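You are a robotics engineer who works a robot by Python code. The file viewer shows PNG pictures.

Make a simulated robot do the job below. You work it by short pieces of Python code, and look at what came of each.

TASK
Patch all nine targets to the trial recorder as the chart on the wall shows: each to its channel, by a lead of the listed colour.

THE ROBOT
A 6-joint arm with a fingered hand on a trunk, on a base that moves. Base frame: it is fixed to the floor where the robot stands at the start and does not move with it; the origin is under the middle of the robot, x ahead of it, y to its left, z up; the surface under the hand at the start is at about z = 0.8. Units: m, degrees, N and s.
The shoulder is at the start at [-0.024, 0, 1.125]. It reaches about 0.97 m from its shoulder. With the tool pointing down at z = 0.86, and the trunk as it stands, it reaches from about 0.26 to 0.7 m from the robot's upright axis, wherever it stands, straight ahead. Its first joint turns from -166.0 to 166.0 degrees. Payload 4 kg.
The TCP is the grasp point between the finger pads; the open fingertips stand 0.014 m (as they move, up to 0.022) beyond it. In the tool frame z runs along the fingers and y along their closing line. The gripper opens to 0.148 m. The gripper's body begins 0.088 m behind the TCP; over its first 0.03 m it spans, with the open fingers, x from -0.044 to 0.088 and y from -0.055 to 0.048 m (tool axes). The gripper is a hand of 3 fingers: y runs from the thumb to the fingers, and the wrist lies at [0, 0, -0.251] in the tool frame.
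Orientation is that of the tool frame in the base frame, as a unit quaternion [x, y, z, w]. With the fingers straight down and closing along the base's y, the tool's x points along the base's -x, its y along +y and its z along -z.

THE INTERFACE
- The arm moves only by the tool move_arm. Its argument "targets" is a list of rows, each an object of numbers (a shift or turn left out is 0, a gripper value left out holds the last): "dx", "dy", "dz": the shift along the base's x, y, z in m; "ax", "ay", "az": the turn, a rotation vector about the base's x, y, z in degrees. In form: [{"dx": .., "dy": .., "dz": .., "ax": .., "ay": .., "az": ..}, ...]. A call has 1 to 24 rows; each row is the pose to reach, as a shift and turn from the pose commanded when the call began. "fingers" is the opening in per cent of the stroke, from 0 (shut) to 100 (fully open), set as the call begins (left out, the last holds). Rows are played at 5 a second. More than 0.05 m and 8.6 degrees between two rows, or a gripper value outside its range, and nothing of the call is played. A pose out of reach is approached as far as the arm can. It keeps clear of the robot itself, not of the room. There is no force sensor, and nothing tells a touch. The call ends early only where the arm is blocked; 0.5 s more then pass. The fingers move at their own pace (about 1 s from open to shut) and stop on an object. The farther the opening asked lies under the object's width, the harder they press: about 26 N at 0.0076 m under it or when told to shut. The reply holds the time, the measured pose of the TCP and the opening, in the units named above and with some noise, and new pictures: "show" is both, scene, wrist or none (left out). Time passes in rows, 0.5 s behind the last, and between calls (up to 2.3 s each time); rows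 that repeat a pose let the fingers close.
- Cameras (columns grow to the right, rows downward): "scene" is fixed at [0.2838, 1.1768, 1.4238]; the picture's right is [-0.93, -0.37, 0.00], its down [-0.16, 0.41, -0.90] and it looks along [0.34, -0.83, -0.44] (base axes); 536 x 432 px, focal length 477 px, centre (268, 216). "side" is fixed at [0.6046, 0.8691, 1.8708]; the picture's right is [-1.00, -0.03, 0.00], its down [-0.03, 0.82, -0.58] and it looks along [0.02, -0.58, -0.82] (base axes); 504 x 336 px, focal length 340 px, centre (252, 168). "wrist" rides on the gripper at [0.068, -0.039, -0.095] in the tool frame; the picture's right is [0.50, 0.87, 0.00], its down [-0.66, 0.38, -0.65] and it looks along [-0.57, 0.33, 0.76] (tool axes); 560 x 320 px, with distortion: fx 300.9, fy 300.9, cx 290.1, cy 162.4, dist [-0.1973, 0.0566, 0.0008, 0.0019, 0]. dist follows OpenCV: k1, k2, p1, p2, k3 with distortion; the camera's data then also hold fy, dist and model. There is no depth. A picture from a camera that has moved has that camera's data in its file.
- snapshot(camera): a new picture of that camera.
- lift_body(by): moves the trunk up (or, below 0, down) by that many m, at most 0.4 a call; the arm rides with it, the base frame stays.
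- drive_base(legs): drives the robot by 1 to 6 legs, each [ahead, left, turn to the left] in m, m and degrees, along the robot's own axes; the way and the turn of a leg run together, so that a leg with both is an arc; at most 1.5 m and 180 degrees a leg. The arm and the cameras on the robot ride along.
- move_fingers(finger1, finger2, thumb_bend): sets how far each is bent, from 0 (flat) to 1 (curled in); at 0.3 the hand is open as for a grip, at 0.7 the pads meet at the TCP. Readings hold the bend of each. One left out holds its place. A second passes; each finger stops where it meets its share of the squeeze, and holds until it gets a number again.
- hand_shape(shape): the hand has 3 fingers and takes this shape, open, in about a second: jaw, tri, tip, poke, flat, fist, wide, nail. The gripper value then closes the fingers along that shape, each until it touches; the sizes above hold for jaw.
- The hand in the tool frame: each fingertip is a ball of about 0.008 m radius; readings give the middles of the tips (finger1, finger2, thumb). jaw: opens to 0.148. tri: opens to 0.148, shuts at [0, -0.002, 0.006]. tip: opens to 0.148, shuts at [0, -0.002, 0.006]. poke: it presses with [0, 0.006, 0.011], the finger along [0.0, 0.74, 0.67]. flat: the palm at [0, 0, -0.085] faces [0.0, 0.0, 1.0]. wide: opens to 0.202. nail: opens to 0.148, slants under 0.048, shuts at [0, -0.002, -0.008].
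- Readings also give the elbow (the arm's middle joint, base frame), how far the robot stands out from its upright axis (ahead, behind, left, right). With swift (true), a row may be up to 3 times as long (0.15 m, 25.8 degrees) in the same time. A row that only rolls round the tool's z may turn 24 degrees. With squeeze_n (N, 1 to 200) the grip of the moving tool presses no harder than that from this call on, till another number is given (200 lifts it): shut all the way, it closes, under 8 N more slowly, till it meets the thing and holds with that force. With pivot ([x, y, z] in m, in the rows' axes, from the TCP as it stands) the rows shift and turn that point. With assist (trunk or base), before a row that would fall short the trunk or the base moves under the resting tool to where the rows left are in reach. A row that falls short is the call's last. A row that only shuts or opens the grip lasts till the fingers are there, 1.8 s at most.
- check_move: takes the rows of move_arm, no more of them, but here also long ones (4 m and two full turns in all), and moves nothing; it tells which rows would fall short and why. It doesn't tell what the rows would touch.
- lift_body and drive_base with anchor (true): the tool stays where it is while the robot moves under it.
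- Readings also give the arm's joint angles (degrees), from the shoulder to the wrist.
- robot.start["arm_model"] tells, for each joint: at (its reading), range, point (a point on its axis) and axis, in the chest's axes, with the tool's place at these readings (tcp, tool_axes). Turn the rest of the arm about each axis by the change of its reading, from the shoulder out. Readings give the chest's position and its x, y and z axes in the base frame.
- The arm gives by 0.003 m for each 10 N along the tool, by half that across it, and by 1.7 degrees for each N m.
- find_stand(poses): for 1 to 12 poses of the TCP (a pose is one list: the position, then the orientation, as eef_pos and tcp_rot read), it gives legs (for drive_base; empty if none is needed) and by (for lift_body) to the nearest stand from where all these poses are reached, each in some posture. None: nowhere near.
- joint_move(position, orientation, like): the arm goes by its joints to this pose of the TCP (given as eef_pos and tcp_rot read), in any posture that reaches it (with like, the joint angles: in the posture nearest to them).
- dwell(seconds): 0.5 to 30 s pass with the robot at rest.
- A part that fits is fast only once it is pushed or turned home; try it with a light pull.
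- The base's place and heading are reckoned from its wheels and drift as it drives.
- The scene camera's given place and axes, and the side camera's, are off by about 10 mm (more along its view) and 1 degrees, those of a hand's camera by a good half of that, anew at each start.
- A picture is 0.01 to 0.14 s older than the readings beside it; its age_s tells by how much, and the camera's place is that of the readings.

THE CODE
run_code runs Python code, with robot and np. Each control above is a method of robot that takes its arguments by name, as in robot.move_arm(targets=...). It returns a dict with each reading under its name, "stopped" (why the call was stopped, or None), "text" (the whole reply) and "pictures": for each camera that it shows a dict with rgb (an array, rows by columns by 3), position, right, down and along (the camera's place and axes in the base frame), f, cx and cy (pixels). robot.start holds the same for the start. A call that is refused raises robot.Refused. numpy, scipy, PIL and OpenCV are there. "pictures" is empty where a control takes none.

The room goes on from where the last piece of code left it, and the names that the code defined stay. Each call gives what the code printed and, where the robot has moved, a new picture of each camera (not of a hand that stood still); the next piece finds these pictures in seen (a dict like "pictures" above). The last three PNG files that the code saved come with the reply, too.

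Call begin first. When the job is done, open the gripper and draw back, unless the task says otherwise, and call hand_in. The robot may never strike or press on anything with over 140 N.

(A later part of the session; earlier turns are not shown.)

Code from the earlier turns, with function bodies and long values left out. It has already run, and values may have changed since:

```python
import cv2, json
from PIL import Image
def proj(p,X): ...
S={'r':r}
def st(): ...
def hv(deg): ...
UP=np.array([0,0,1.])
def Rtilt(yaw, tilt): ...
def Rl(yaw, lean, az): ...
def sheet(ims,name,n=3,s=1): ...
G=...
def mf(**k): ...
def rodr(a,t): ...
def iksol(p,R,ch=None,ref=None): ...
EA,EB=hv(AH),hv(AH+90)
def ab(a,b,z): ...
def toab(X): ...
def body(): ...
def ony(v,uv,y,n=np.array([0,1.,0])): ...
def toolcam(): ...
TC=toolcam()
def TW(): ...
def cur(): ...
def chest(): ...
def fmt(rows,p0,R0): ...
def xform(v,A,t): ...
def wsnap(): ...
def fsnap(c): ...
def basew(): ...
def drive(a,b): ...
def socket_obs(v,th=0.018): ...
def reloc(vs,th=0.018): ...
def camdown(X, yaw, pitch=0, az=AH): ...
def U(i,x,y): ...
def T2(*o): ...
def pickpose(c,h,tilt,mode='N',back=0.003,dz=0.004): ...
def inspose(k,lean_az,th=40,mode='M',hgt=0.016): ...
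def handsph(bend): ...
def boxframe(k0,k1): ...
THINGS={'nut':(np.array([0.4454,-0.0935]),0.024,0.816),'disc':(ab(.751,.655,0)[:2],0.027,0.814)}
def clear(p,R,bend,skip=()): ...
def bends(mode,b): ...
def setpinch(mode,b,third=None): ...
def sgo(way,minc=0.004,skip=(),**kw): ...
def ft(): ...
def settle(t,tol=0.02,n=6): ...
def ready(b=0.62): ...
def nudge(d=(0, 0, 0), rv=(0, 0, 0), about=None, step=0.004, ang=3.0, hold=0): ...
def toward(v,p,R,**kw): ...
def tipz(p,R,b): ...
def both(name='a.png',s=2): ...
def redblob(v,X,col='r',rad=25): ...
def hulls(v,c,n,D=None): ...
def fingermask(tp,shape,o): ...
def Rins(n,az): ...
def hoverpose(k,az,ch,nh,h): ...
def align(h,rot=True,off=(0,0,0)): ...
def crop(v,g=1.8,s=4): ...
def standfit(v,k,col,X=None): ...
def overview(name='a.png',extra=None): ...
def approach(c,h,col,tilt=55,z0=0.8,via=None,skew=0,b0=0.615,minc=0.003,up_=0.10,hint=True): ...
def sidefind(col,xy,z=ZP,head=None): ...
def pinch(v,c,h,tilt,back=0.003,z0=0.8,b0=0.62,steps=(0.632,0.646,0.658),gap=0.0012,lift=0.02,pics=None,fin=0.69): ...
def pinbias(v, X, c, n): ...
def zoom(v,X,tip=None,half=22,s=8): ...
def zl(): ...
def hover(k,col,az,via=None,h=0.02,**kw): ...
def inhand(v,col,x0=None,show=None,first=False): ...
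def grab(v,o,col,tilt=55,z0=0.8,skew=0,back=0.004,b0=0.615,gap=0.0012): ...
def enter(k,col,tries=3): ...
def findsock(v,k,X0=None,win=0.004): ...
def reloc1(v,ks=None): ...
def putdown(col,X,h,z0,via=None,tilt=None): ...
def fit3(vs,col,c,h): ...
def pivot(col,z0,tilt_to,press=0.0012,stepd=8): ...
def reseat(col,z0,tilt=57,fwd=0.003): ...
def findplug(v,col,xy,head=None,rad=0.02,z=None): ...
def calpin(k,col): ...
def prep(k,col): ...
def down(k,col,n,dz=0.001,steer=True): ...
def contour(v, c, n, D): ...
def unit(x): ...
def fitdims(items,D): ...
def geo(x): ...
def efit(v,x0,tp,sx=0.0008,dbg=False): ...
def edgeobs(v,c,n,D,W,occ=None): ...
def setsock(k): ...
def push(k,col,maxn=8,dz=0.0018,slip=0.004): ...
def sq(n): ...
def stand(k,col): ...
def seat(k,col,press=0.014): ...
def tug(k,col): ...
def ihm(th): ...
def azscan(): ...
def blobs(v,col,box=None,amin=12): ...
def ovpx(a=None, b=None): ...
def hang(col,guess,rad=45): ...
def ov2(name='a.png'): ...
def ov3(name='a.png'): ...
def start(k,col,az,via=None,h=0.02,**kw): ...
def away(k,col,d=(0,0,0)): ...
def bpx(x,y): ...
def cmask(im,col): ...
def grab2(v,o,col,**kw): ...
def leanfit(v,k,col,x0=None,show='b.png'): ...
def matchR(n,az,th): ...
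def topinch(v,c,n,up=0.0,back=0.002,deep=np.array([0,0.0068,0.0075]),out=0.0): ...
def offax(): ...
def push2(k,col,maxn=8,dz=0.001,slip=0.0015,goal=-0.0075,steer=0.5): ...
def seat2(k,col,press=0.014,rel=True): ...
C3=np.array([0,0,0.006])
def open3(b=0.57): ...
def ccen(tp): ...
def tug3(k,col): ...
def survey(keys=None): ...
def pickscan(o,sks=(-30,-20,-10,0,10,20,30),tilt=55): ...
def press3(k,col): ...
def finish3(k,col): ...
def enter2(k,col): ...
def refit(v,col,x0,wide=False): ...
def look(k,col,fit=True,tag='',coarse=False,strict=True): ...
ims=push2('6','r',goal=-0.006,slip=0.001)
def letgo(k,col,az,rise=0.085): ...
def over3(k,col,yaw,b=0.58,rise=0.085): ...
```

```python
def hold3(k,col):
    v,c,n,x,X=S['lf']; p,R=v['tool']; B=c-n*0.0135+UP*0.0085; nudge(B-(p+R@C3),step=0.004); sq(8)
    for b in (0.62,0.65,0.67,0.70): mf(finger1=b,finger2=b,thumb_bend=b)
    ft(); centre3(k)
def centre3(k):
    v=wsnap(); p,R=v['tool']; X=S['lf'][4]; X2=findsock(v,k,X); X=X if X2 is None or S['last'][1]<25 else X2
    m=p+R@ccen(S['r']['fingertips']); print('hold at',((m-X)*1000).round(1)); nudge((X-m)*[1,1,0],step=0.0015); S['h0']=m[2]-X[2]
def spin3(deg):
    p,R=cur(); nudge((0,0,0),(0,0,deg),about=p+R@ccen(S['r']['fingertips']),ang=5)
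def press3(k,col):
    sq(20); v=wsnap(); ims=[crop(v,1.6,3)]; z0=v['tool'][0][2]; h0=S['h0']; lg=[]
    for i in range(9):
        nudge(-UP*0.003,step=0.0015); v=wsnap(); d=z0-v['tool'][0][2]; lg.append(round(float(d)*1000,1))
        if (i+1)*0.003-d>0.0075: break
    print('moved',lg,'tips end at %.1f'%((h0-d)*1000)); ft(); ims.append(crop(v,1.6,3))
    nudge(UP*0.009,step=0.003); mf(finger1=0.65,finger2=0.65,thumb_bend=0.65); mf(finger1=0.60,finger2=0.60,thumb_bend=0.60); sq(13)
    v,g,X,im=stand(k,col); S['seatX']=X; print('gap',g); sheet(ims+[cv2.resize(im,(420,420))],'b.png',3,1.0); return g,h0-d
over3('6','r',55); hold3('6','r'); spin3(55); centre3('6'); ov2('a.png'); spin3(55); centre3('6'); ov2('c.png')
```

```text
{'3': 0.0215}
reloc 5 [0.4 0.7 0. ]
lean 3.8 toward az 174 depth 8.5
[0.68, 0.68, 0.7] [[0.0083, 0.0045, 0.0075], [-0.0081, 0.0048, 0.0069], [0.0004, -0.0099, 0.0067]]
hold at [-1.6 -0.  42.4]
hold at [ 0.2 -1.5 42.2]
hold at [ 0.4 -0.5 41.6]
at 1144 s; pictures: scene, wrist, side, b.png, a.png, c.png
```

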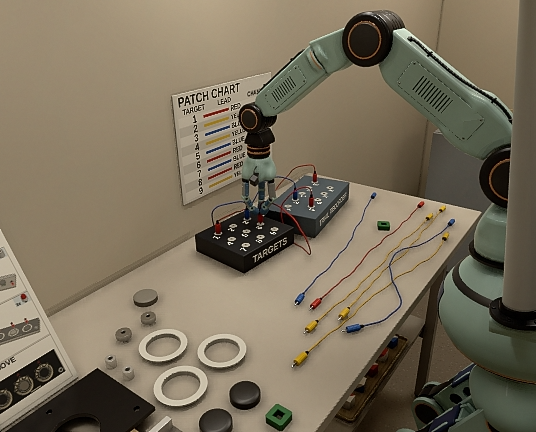

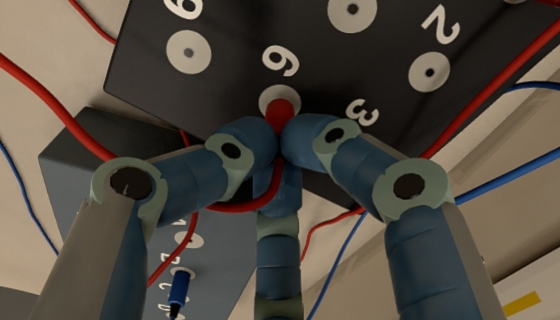

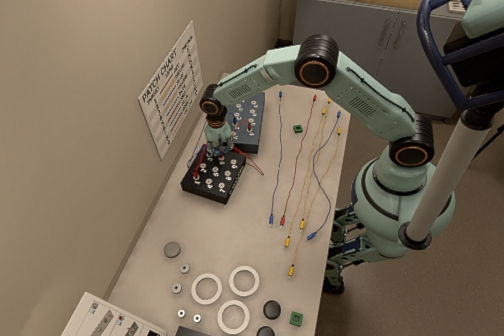

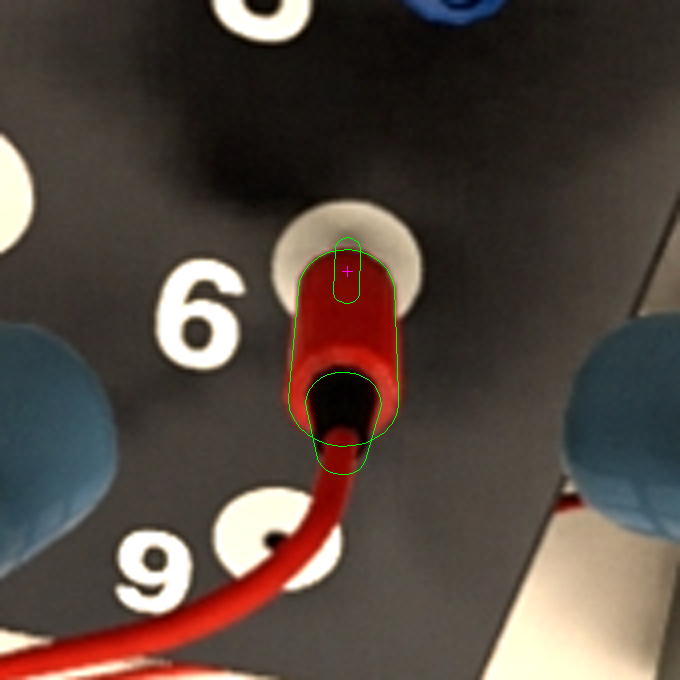

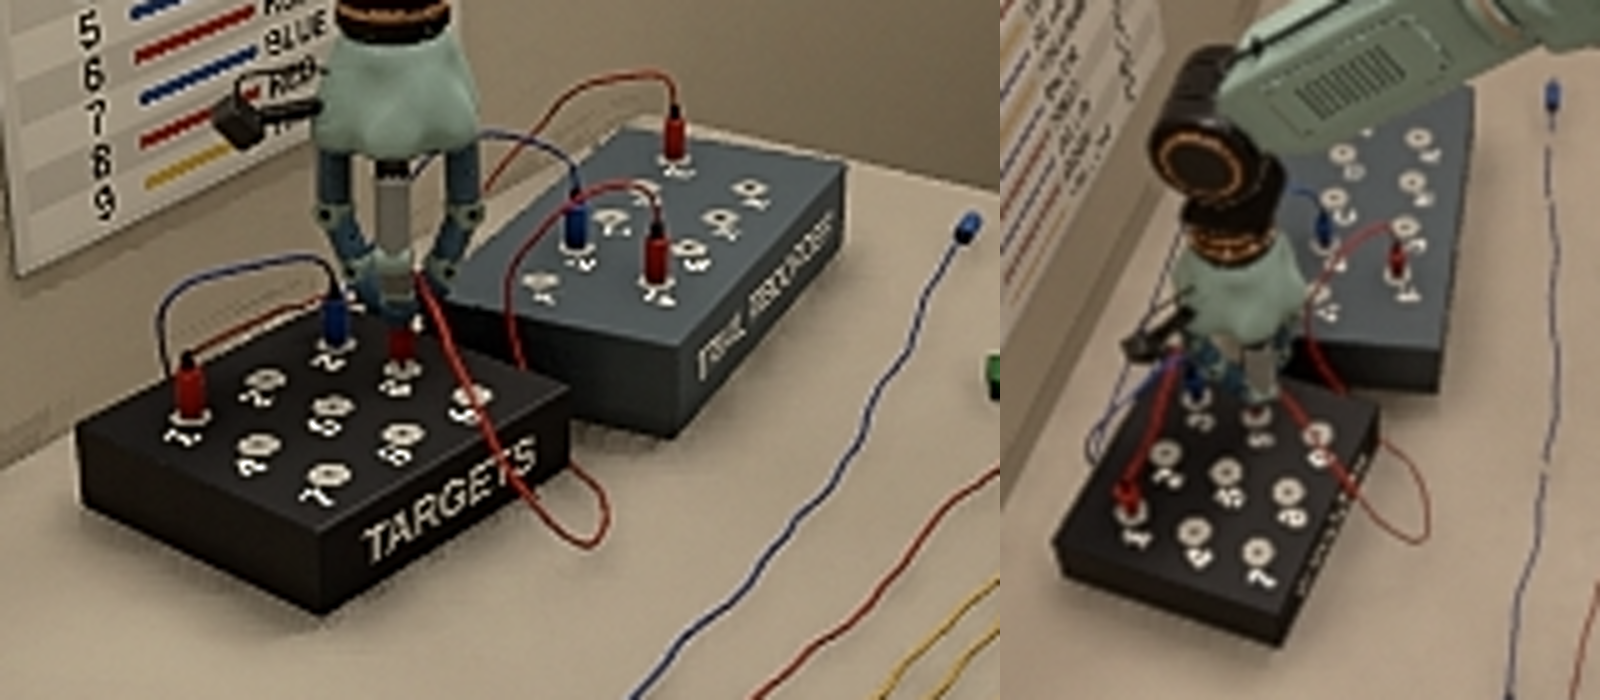

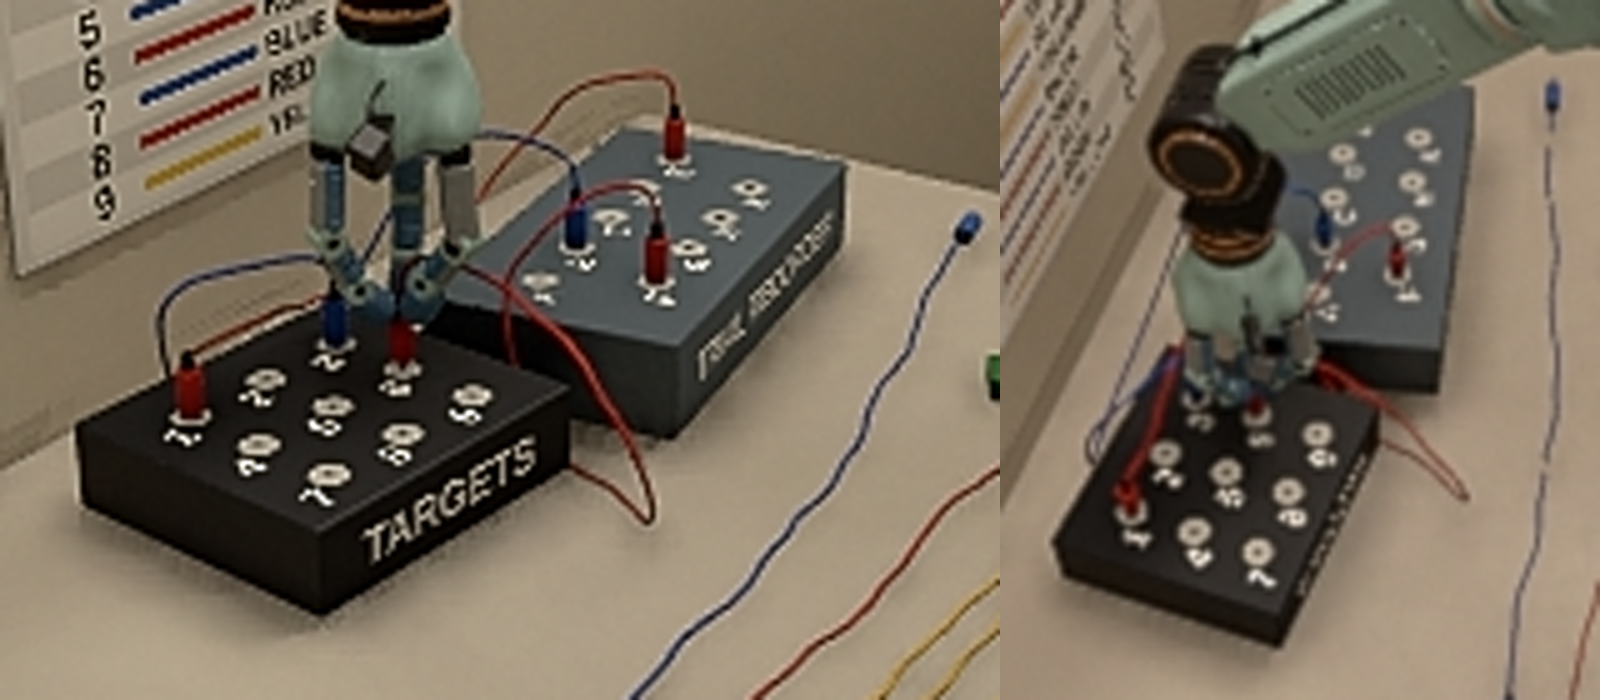

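```python
spin3(45); centre3('6'); finish3('6','r')
```

```text
hold at [ 0.7 -0.  41.8]
moved [-0.3, 2.7, 4.2, 8.7, 8.1, 8.6] tips end at 33.2
[0.69, 0.7, 0.7] [[0.0084, 0.0045, 0.0057], [-0.0084, 0.0027, 0.0068], [-0.0001, -0.0104, 0.0074]]
gap 0.0005
[0.66, 0.65, 0.68] [[0.0136, 0.008, 0.0056], [-0.015, 0.0089, 0.0067], [0.0003, -0.0128, 0.0059]]
[0.67, 0.66, 0.66] [[0.0124, 0.0071, 0.0063], [-0.013, 0.007, 0.0062], [0.0003, -0.0144, 0.0058]]
gap after pull 0.0005
placed {'1': 'r', 'E': 'r', 'B': 'b', '3': 'b', 'F': 'r', '6': 'r'}
at 1169 s; pictures: scene, wrist, side, b.png, a.png, c.png
```

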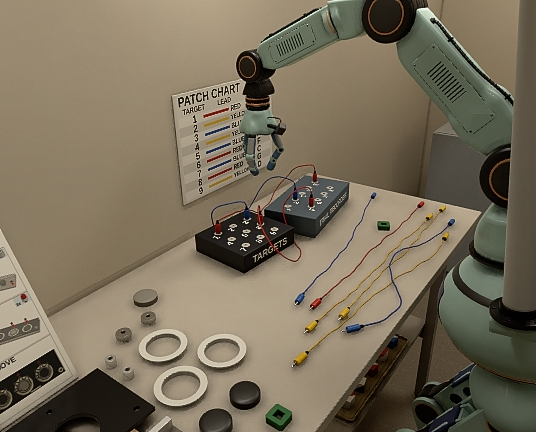

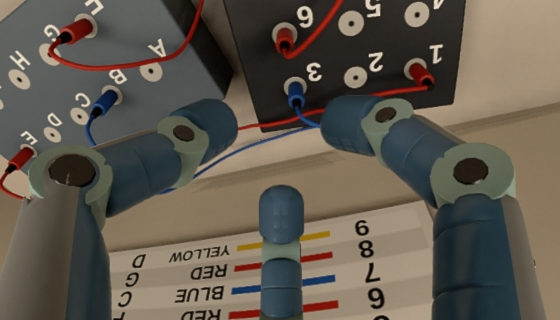

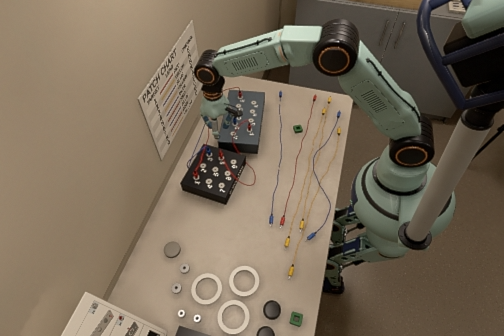

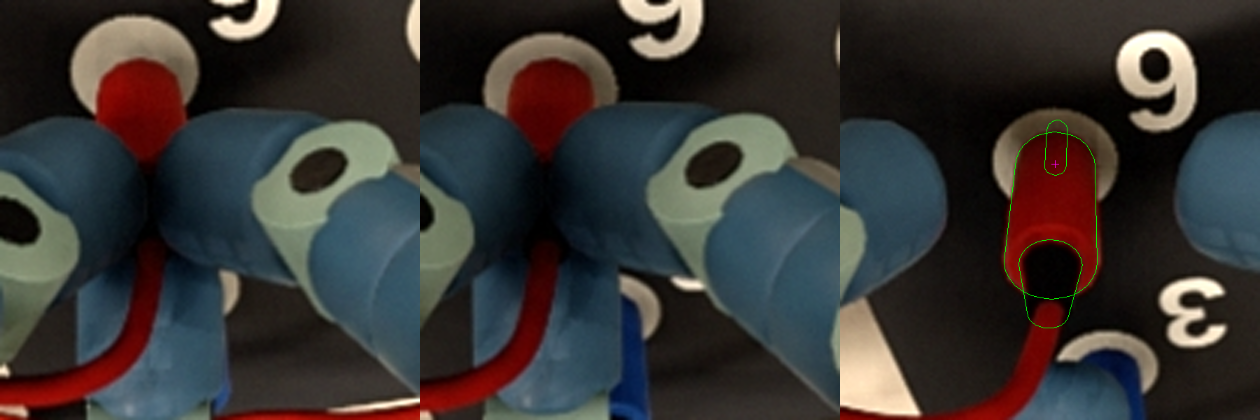

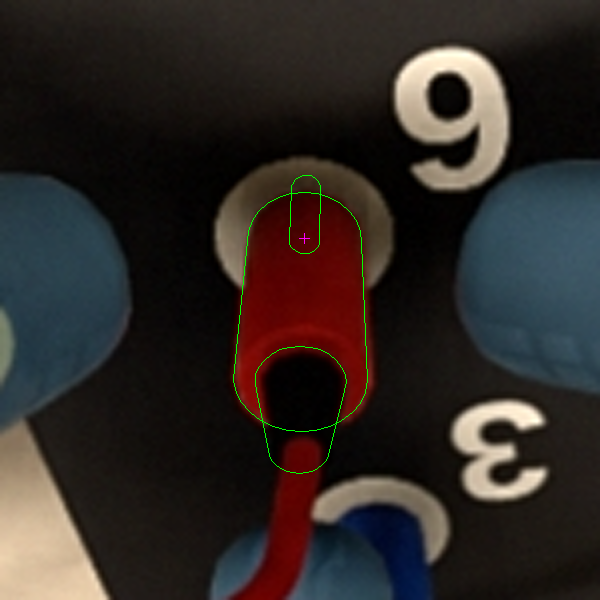

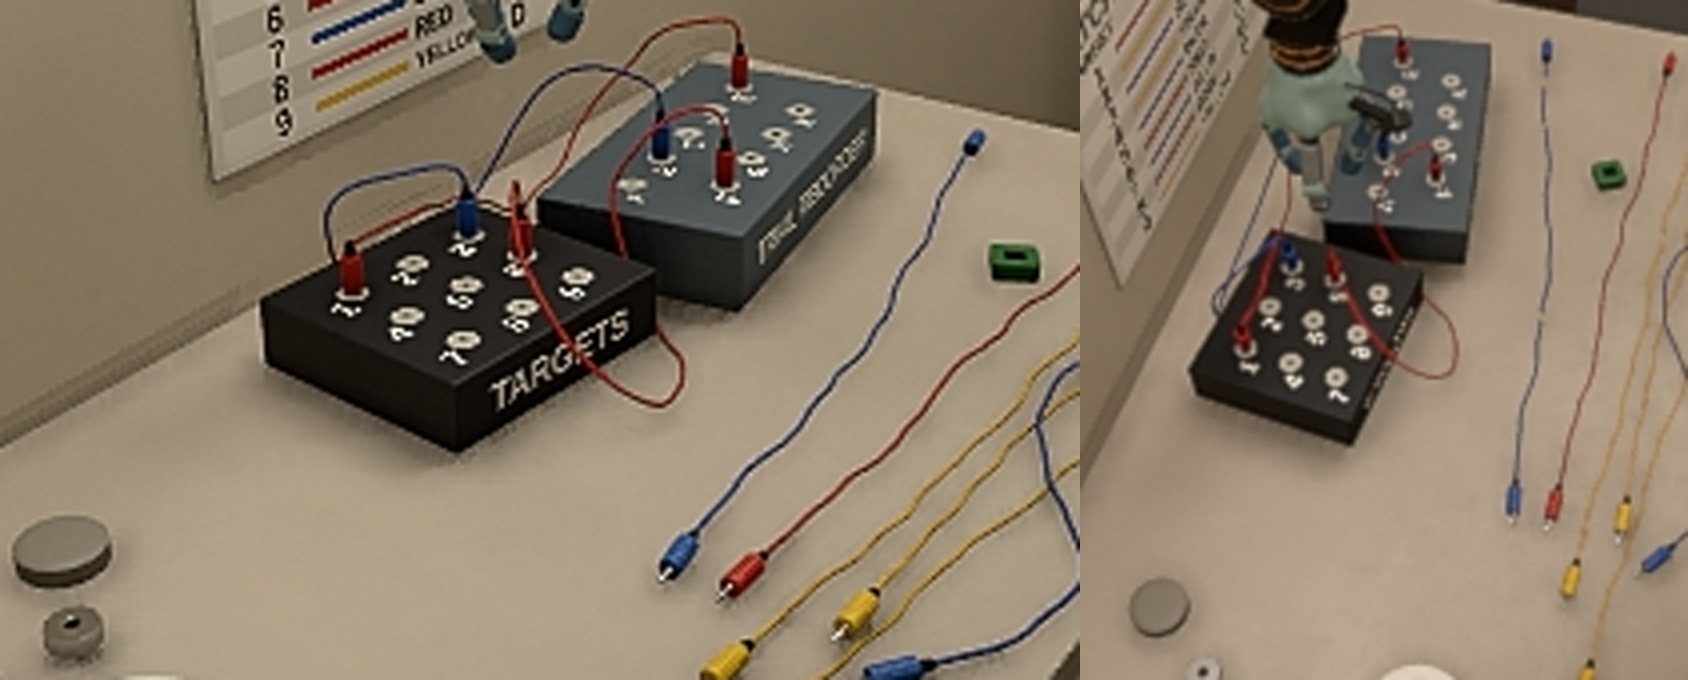

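```python
mf(finger1=0.3,finger2=0.3,thumb_bend=0.3)
vs=[]
for b_ in (0.42,0.20,-0.02):
    R=Rtilt(-104+60,0); R=Rl(-44,30,-104+180+180); p=ab(0.45,b_,1.10)
    a=np.cross(R@TC['along'],-UP); R=rodr(unit(a),np.arcsin(np.linalg.norm(a))*0.8)@R
    print(iksol(p,R))
```

```text
(array([-43.9427,  12.6965, 107.3726, -31.913 ,  84.9798, -94.0613]), True)
(array([ -14.8015,   -3.0193,  126.523 ,  -43.0867,   67.1351, -112.0811]), True)
(array([  23.1993,   -0.2871,  123.5153,  -48.9825,   44.119 , -138.7544]), True)
at 1170 s; pictures: scene, wrist, side
```

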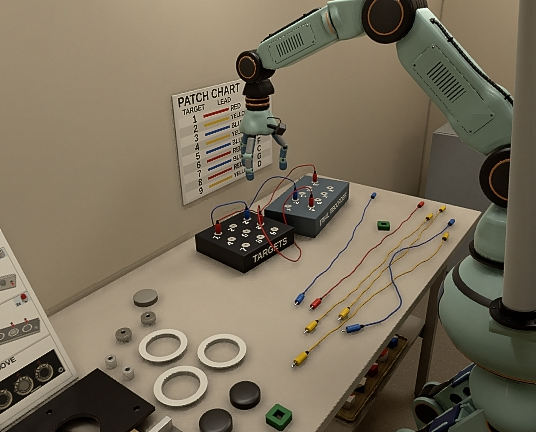

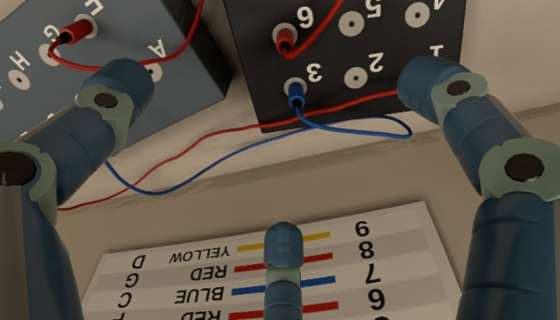

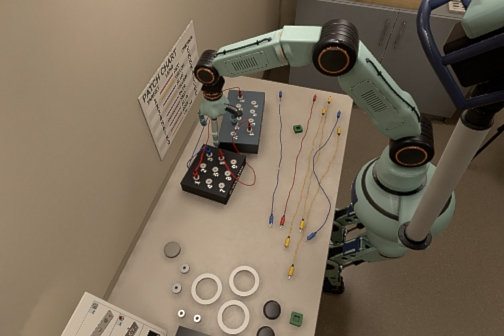

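```python
vs=[]; best=None
for yw in (165,120,75,30,-15,210):
    print(yw,[(iksol(*camdown(ab(0.40,b_,1.12),yw))[0].round(0),iksol(*camdown(ab(0.40,b_,1.12),yw))[1]) for b_ in (0.42,0.0)])
```

```text
165 [(array([-18.,  23., 108.,  10.,  81., -46.]), True), (array([ 32.,  30.,  95., -17.,  84., -85.]), True)]
120 [(array([ -4.,  14., 122.,  31.,  68., -31.]), True), (array([ 45.,  35.,  88.,   5.,  92., -63.]), True)]
75 [(array([  4.,   1., 144.,  60.,  49., -22.]), True), (array([ 57.,  31.,  98.,  26.,  85., -40.]), True)]
30 [(array([-12., -13., 162., 120.,  22., -29.]), False), (array([ 67.,  21., 119.,  49.,  67., -25.]), True)]
-15 [(array([ -53.,   -7.,  158.,  -97.,   37., -100.]), False), (array([ 66.,   7., 142.,  83.,  43., -16.]), True)]
210 [(array([-33.,  25., 106., -11.,  84., -65.]), True), (array([  21.,   19.,  115.,  -38.,   63., -101.]), True)]
at 1170 s; pictures: none, as the robot has not moved
```

```python
vs=[]; sgo([(ab(0.60,0.30,1.12),None)],step=0.04)
for b_ in (0.46,0.24,0.0):
    sgo([camdown(ab(0.39,b_,1.10),175)],step=0.04,ang=8); vs.append(wsnap())
def abmap(v,a0,a1,b0,b1,z=0.803,k=2000):
    A,B=np.meshgrid(a1-(np.arange(int((a1-a0)*k))+.5)/k,b1-(np.arange(int((b1-b0)*k))+.5)/k,indexing='ij')
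    W=A.reshape(-1,1)*EA+B.reshape(-1,1)*EB+UP*z; u=proj(v,W).astype(np.float32); c=W-v['position']; dep=c@v['along']; u[(dep<0.02)|(np.linalg.norm(c,axis=1)>dep*1.8)]=-10; u=u.reshape(*A.shape,2)
    im=cv2.remap(v['rgb'],u[...,0].copy(),u[...,1].copy(),cv2.INTER_CUBIC)
    for a in np.arange(np.ceil(a0/.05)*.05,a1,.05):
        cv2.putText(im,'%.2f'%a,(0,int((a1-a)*k)+4),0,0.4,(0,255,255),1)
        for b in np.arange(np.ceil(b0/.05)*.05,b1,.05): cv2.drawMarker(im,(int((b1-b)*k),int((a1-a)*k)),(0,255,255),0,5,1)
    for b in np.arange(np.ceil(b0/.05)*.05,b1,.05): cv2.putText(im,'%.2f'%b,(int((b1-b)*k)-14,12),0,0.4,(0,255,255),1)
    return im
Image.fromarray(np.hstack([abmap(vs[0],0.24,0.6,0.35,0.68),abmap(vs[1],0.24,0.6,0.12,0.35),abmap(vs[2],0.24,0.6,-0.24,0.12)])).save('a.png')
sheet([v['rgb'] for v in vs],'b.png',3,1.0)
```

```text
at 1177 s; pictures: scene, wrist, side, a.png, b.png
```

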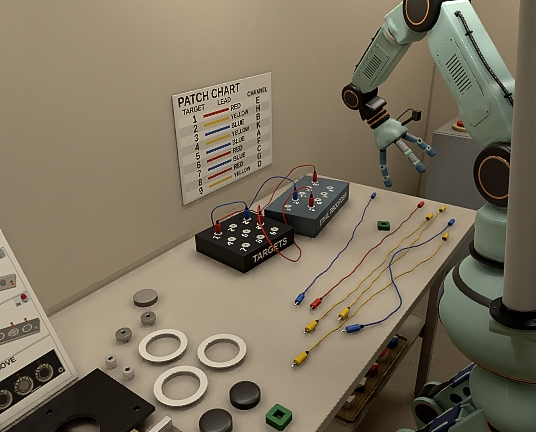

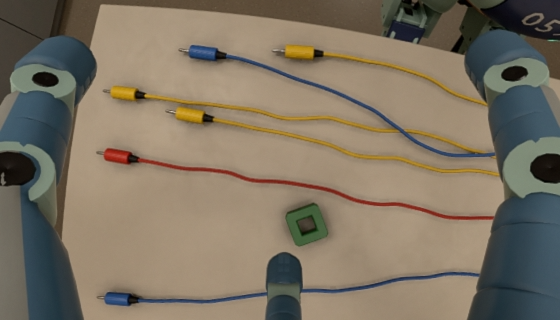

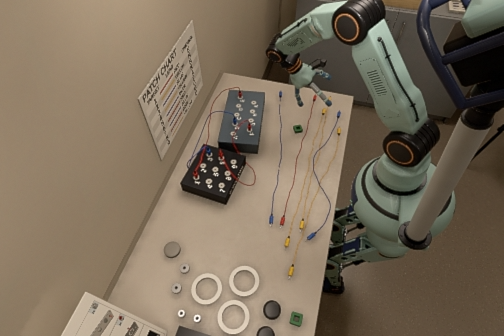

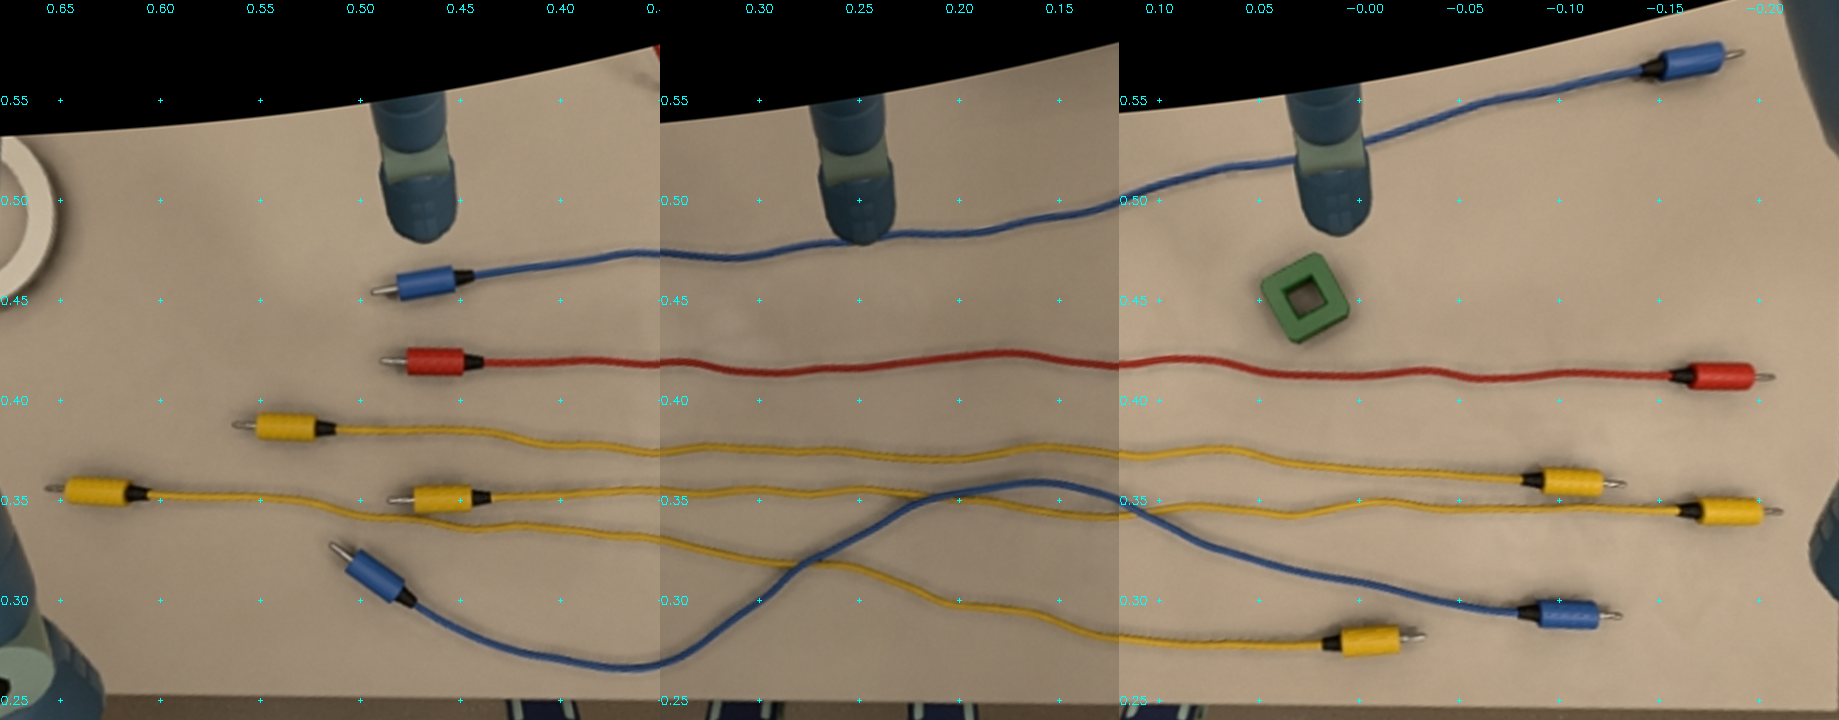

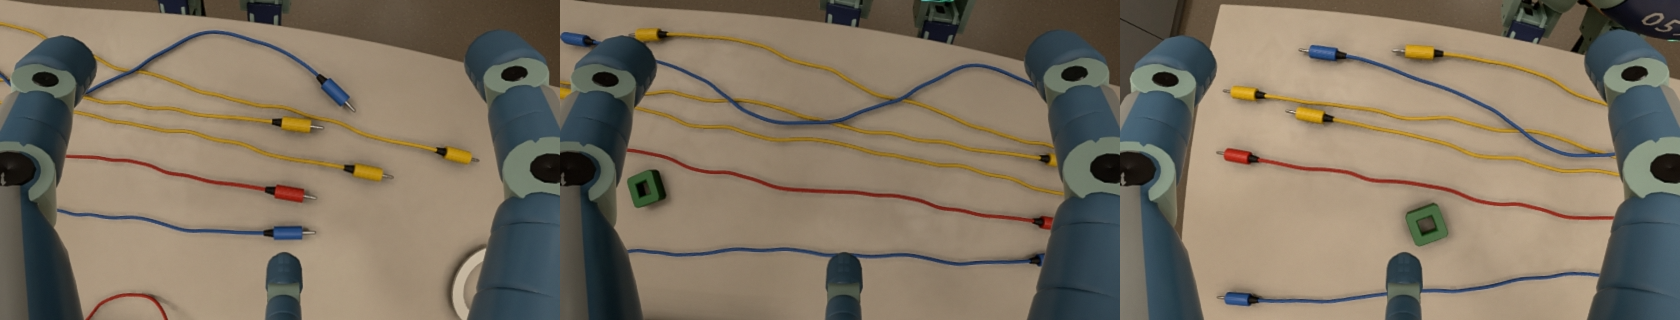

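```python
THINGS['nut']=(ab(0.451,0.028,0)[:2],0.024,0.816)
LP={'b1L':(0.458,0.467,87),'b1R':(0.570,-0.167,-93),'r1L':(0.419,0.463,76),'r1R':(0.412,-0.182,-104),'y1L':(0.386,0.537,75),'y1R':(0.359,-0.107,-107),'y2L':(0.350,0.459,77),'y2R':(0.345,-0.187,-104),'y3L':(0.354,0.631,73),'y3R':(0.280,-0.005,-98),'b2L':(0.312,0.492,39),'b2R':(0.293,-0.105,-107)}
def lp(k): a,b,h=LP[k]; return ab(a,b,0.806),float(h)
o=lp('r1R'); pickscan(o,(-10,0,10))
v,o=approach(o[0],o[1],'r',via=[(ab(0.43,-0.08,1.03),Rtilt(-104,35))])
```

```text
-10 [  34.   50.  115. -109.   48.   -9.] True {}
0 [  37.   49.  121. -127.   49.   -1.] True {}
10 [  41.   49.  125. -144.   52.    5.] True {}
off by [ 0.003   0.0001 -0.0009] 0.3
pos [0.3592, -0.2782, 0.8301] q [36.7, 47.9, 0.0, 120.5, -125.3, 48.0, -2.4] w 0.0372 [0.61, 0.61, 1.0] [[0.0221, 0.0122, 0.0061], [-0.0219, 0.0122, 0.0062], [0.0005, 0.0274, -0.0382]] base [0.1952, 0.2303, -14.4] t 1187.3
plug (array([ 0.3554, -0.2759,  0.806 ]), np.float64(-104.47968751248428)) {'table': -0.0021}
at 1187 s; pictures: scene, wrist, side, b.png
```

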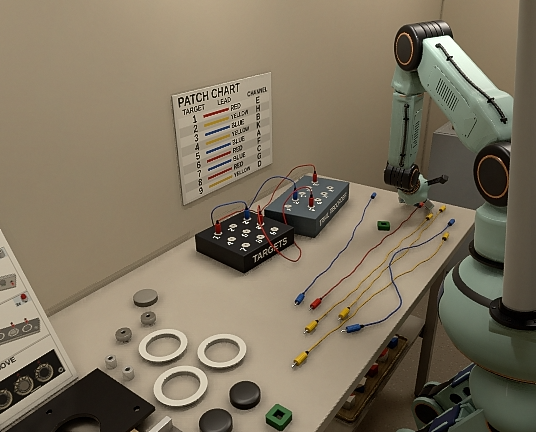

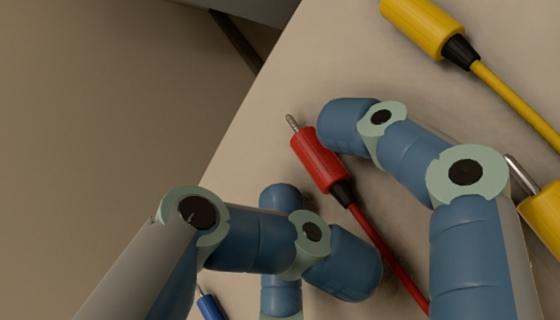

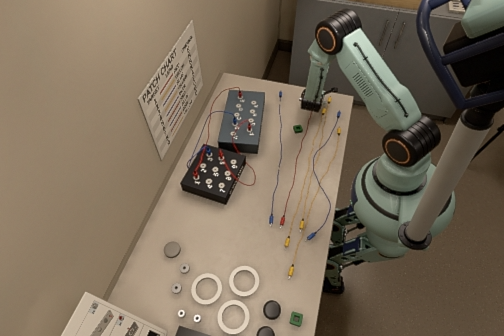

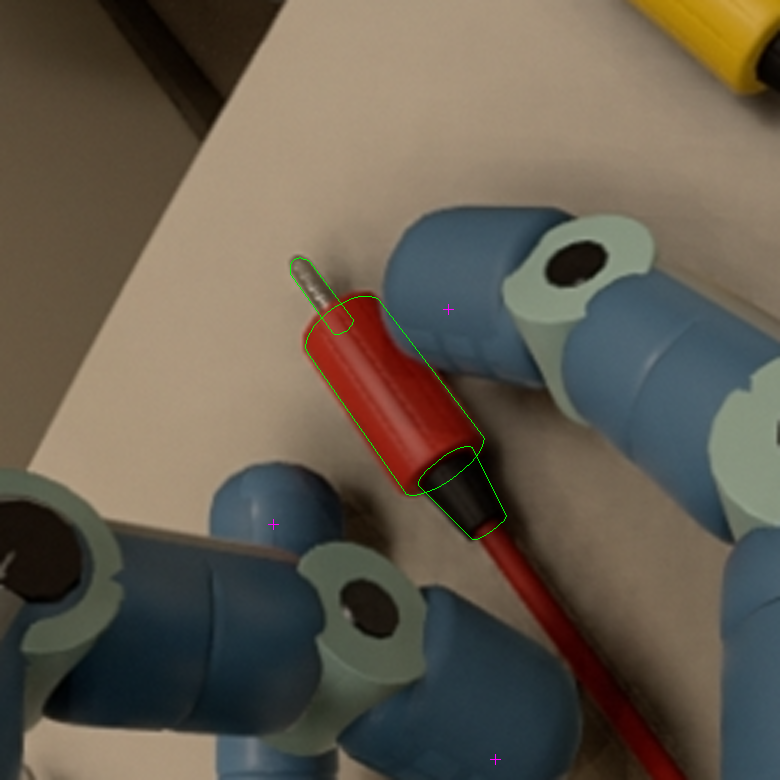

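```python
ok=grab2(v,o,'r',skew=-5,back=0.002,gap=0.0007); print(offax())
for az in (195,210,225,240):
    p,R=hoverpose('G',az,*S['ih'][:2],0); print(az,iksol(p,R),clear(*hoverpose('G',az,*S['ih'][:2],-0.009),S['r']['bend']))
if ok:
    R=Rins(S['ih'][1],225)
    sgo([(ab(0.415,-0.14,0.92),None),(ab(0.43,-0.02,1.04),Rtilt(-110,30)),(ab(0.52,0.06,1.06),R)],step=0.02); ov3(); ft()
```

```text
[[ 22.1  12.2   6.1 -21.9  12.2   6.2]
 [ 18.2  11.5   5.9 -18.   10.3   6.3]
 [ 15.8   8.9   5.7 -17.2   9.    6.1]
 [ 15.1   7.7   6.4 -14.4   7.9   6.3]
 [ 13.    7.    8.5 -12.7   6.4   7.6]
 [ 12.9   8.3   9.6 -12.7   6.4   7.6]]
in hand [-0.0002  0.0081  0.0137] [35.5  0.4] tips along -0.0037 off axis 0.0035 sep 0.0257
True [0.0008 0.0074 0.0125] [33.5578 -0.8683] {'sd': np.float64(0.0002890833189496452), 'n': 43, 'tot': 44}
(np.float64(2.2), np.float64(3.2), np.float64(25.7))
195 (array([  33.2191,   34.4879,  107.8571,   70.4196,   35.8041, -121.6085]), True) {'rbox': 0.0166, 'F': 0.0157}
210 (array([  34.6647,   38.2561,   99.559 ,   57.928 ,   45.532 , -123.0781]), True) {'rbox': 0.0166, 'F': 0.0213}
225 (array([  34.8785,   42.5454,   90.0719,   48.0745,   55.4943, -126.2756]), True) {'rbox': 0.0166}
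240 (array([  34.0833,   47.2257,   79.7249,   39.9731,   65.5097, -130.7292]), True) {'rbox': 0.0166}
[0.65, 0.65, 1.0] [[0.0129, 0.0083, 0.0096], [-0.0127, 0.0064, 0.0076], [0.0005, 0.0274, -0.0382]]
at 1202 s; pictures: scene, wrist, side, b.png, a.png
```

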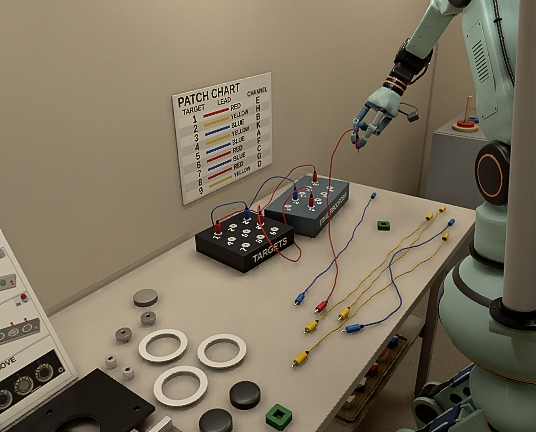

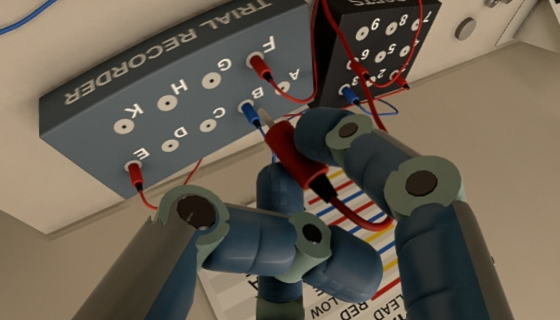

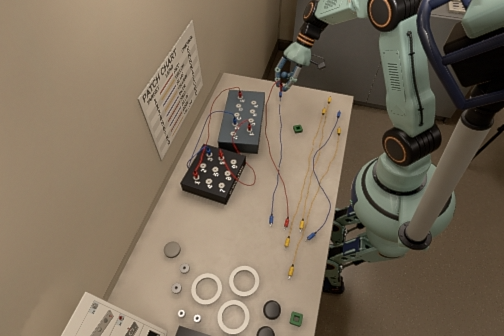

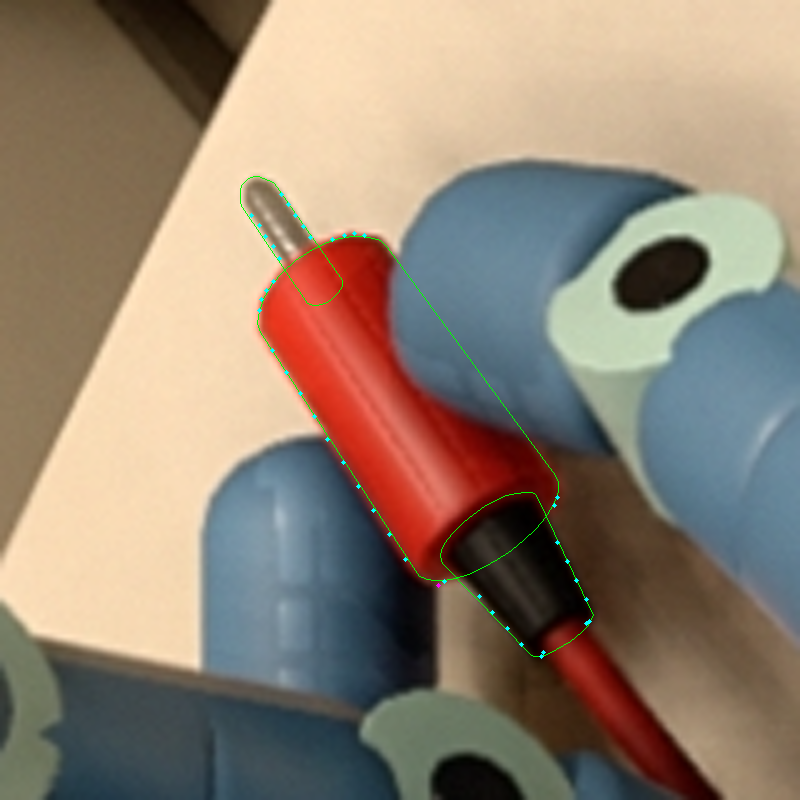

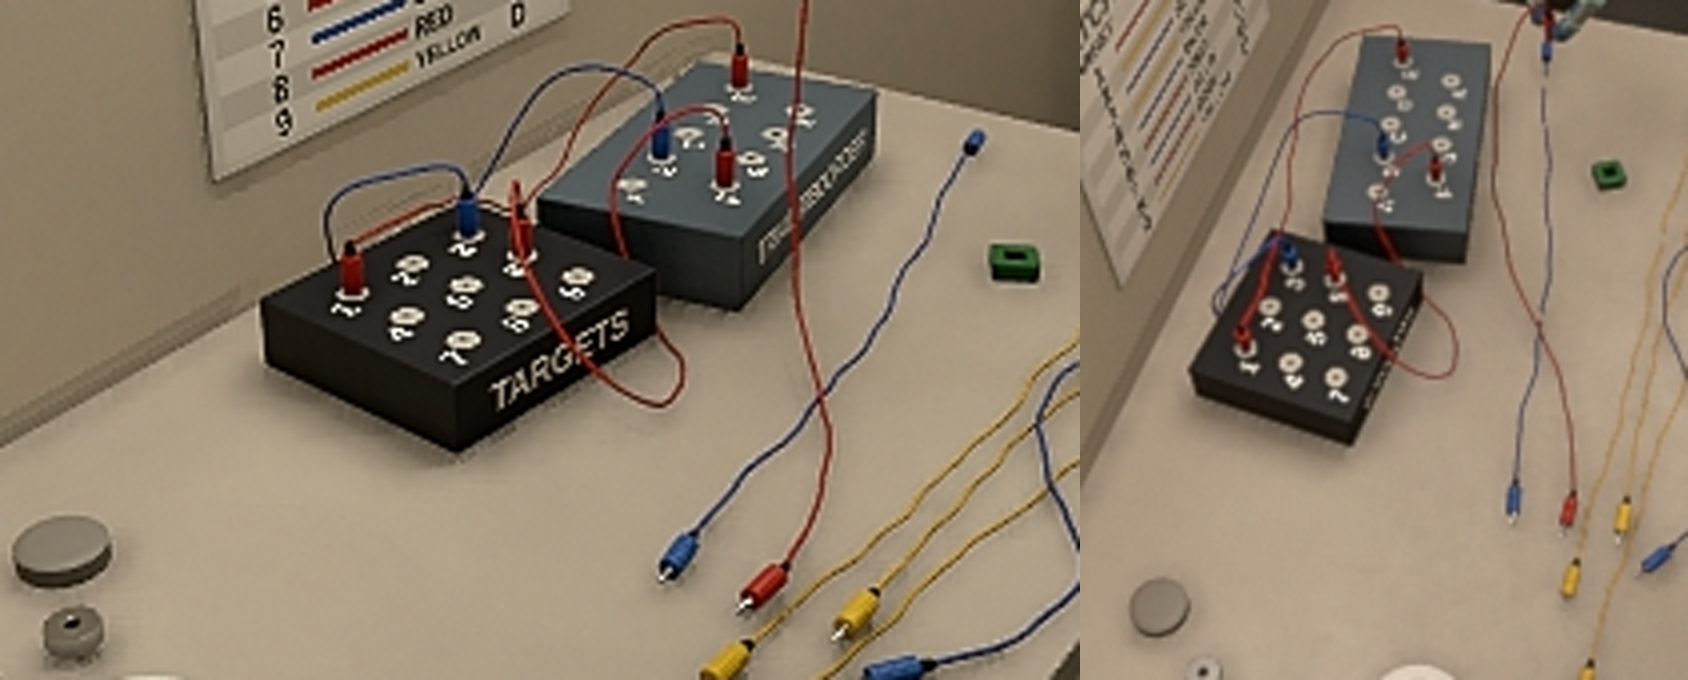

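```python
def start(k,col,az,via=None,h=0.02,top=0.05,**kw):
    S['X0']=None; S['dd']=0.0002
    p,R=hoverpose(k,az,*S['ih'][:2],h); print('insert clearance',clear(*hoverpose(k,az,*S['ih'][:2],-0.009),S['r']['bend']))
    sgo((via or [])+([(p+UP*top,R)] if top else [])+[(p,R)],step=0.015,**kw); st()
    v=wsnap(); reloc1(v); setsock(k); S['ps0']=S['ih'][2][4]*2
    look(k,col,coarse='wide',tag='hover'); sheet([S['dbg'],cv2.resize(zl(),(800,800))],'b.png',2,0.8); print(offax())
start('G','r',228); ov2('c.png'); enter2('G','r')
```

```text
insert clearance {'rbox': 0.0166}
pos [0.6352, -0.0934, 0.9163] q [34.8, 41.6, 0.0, 88.2, 45.7, 58.9, -125.7] w 0.038 [0.65, 0.65, 1.0] [[0.0129, 0.0083, 0.0096], [-0.0127, 0.0064, 0.0076], [0.0005, 0.0274, -0.0382]] base [0.1952, 0.2303, -14.4] t 1207.2
reloc 10 [ 0.3 -0.2  0. ]
hover far -2.2 side -2.3 h 17.1 | tilt [-7.6 -5.3] ih [ 0.9  7.1 13.1] [42.8  1. ] 42 / 43 disc 72
(np.float64(2.8), np.float64(3.5), np.float64(25.7))
13mm far 1.0 side -0.3 h 13.9 | tilt [-4.8 -4.9] ih [ 1.3  6.8 12.6] [40.6 -0.8] 39 / 41 disc 72
8mm far -1.1 side 0.6 h 7.0 | tilt [-3.4 -0.7] ih [ 0.9  7.1 13.1] [43.4  1.2] 40 / 43 disc 69
6mm far -0.4 side -0.0 h 6.9 | tilt [-0.4 -0. ] ih [ 0.9  7.1 13. ] [43.8  1.5] 42 / 43 disc 70
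3mm far -0.4 side -0.1 h 2.3 | tilt [-0.4  0.1] ih [ 0.9  7.1 13.1] [43.7  1.5] 42 / 43 disc 68
down far -0.6 side -0.0 h 1.0 | tilt [-0.5  0.1] ih [ 0.9  7.1 13.1] [43.7  1.5] 43 / 43 disc 69
down far 0.9 side 0.1 h -0.3 | tilt [-0.   0.2] ih [ 0.9  7.  13. ] [43.3  1.2] 42 / 42 disc 68
down far -0.3 side -0.7 h -0.7 | tilt [-1. -0.] ih [ 0.8  7.1 13.2] [44.1  1.9] 43 / 43 disc 69
down far -0.5 side -0.5 h -2.0 | tilt [-2.6 -0.1] ih [ 0.7  7.2 13.4] [45.2  2.9] 41 / 42 disc 69
(np.float64(3.3), np.float64(3.5), np.float64(25.7))
at 1214 s; pictures: scene, wrist, side, b.png, c.png, a.png
```

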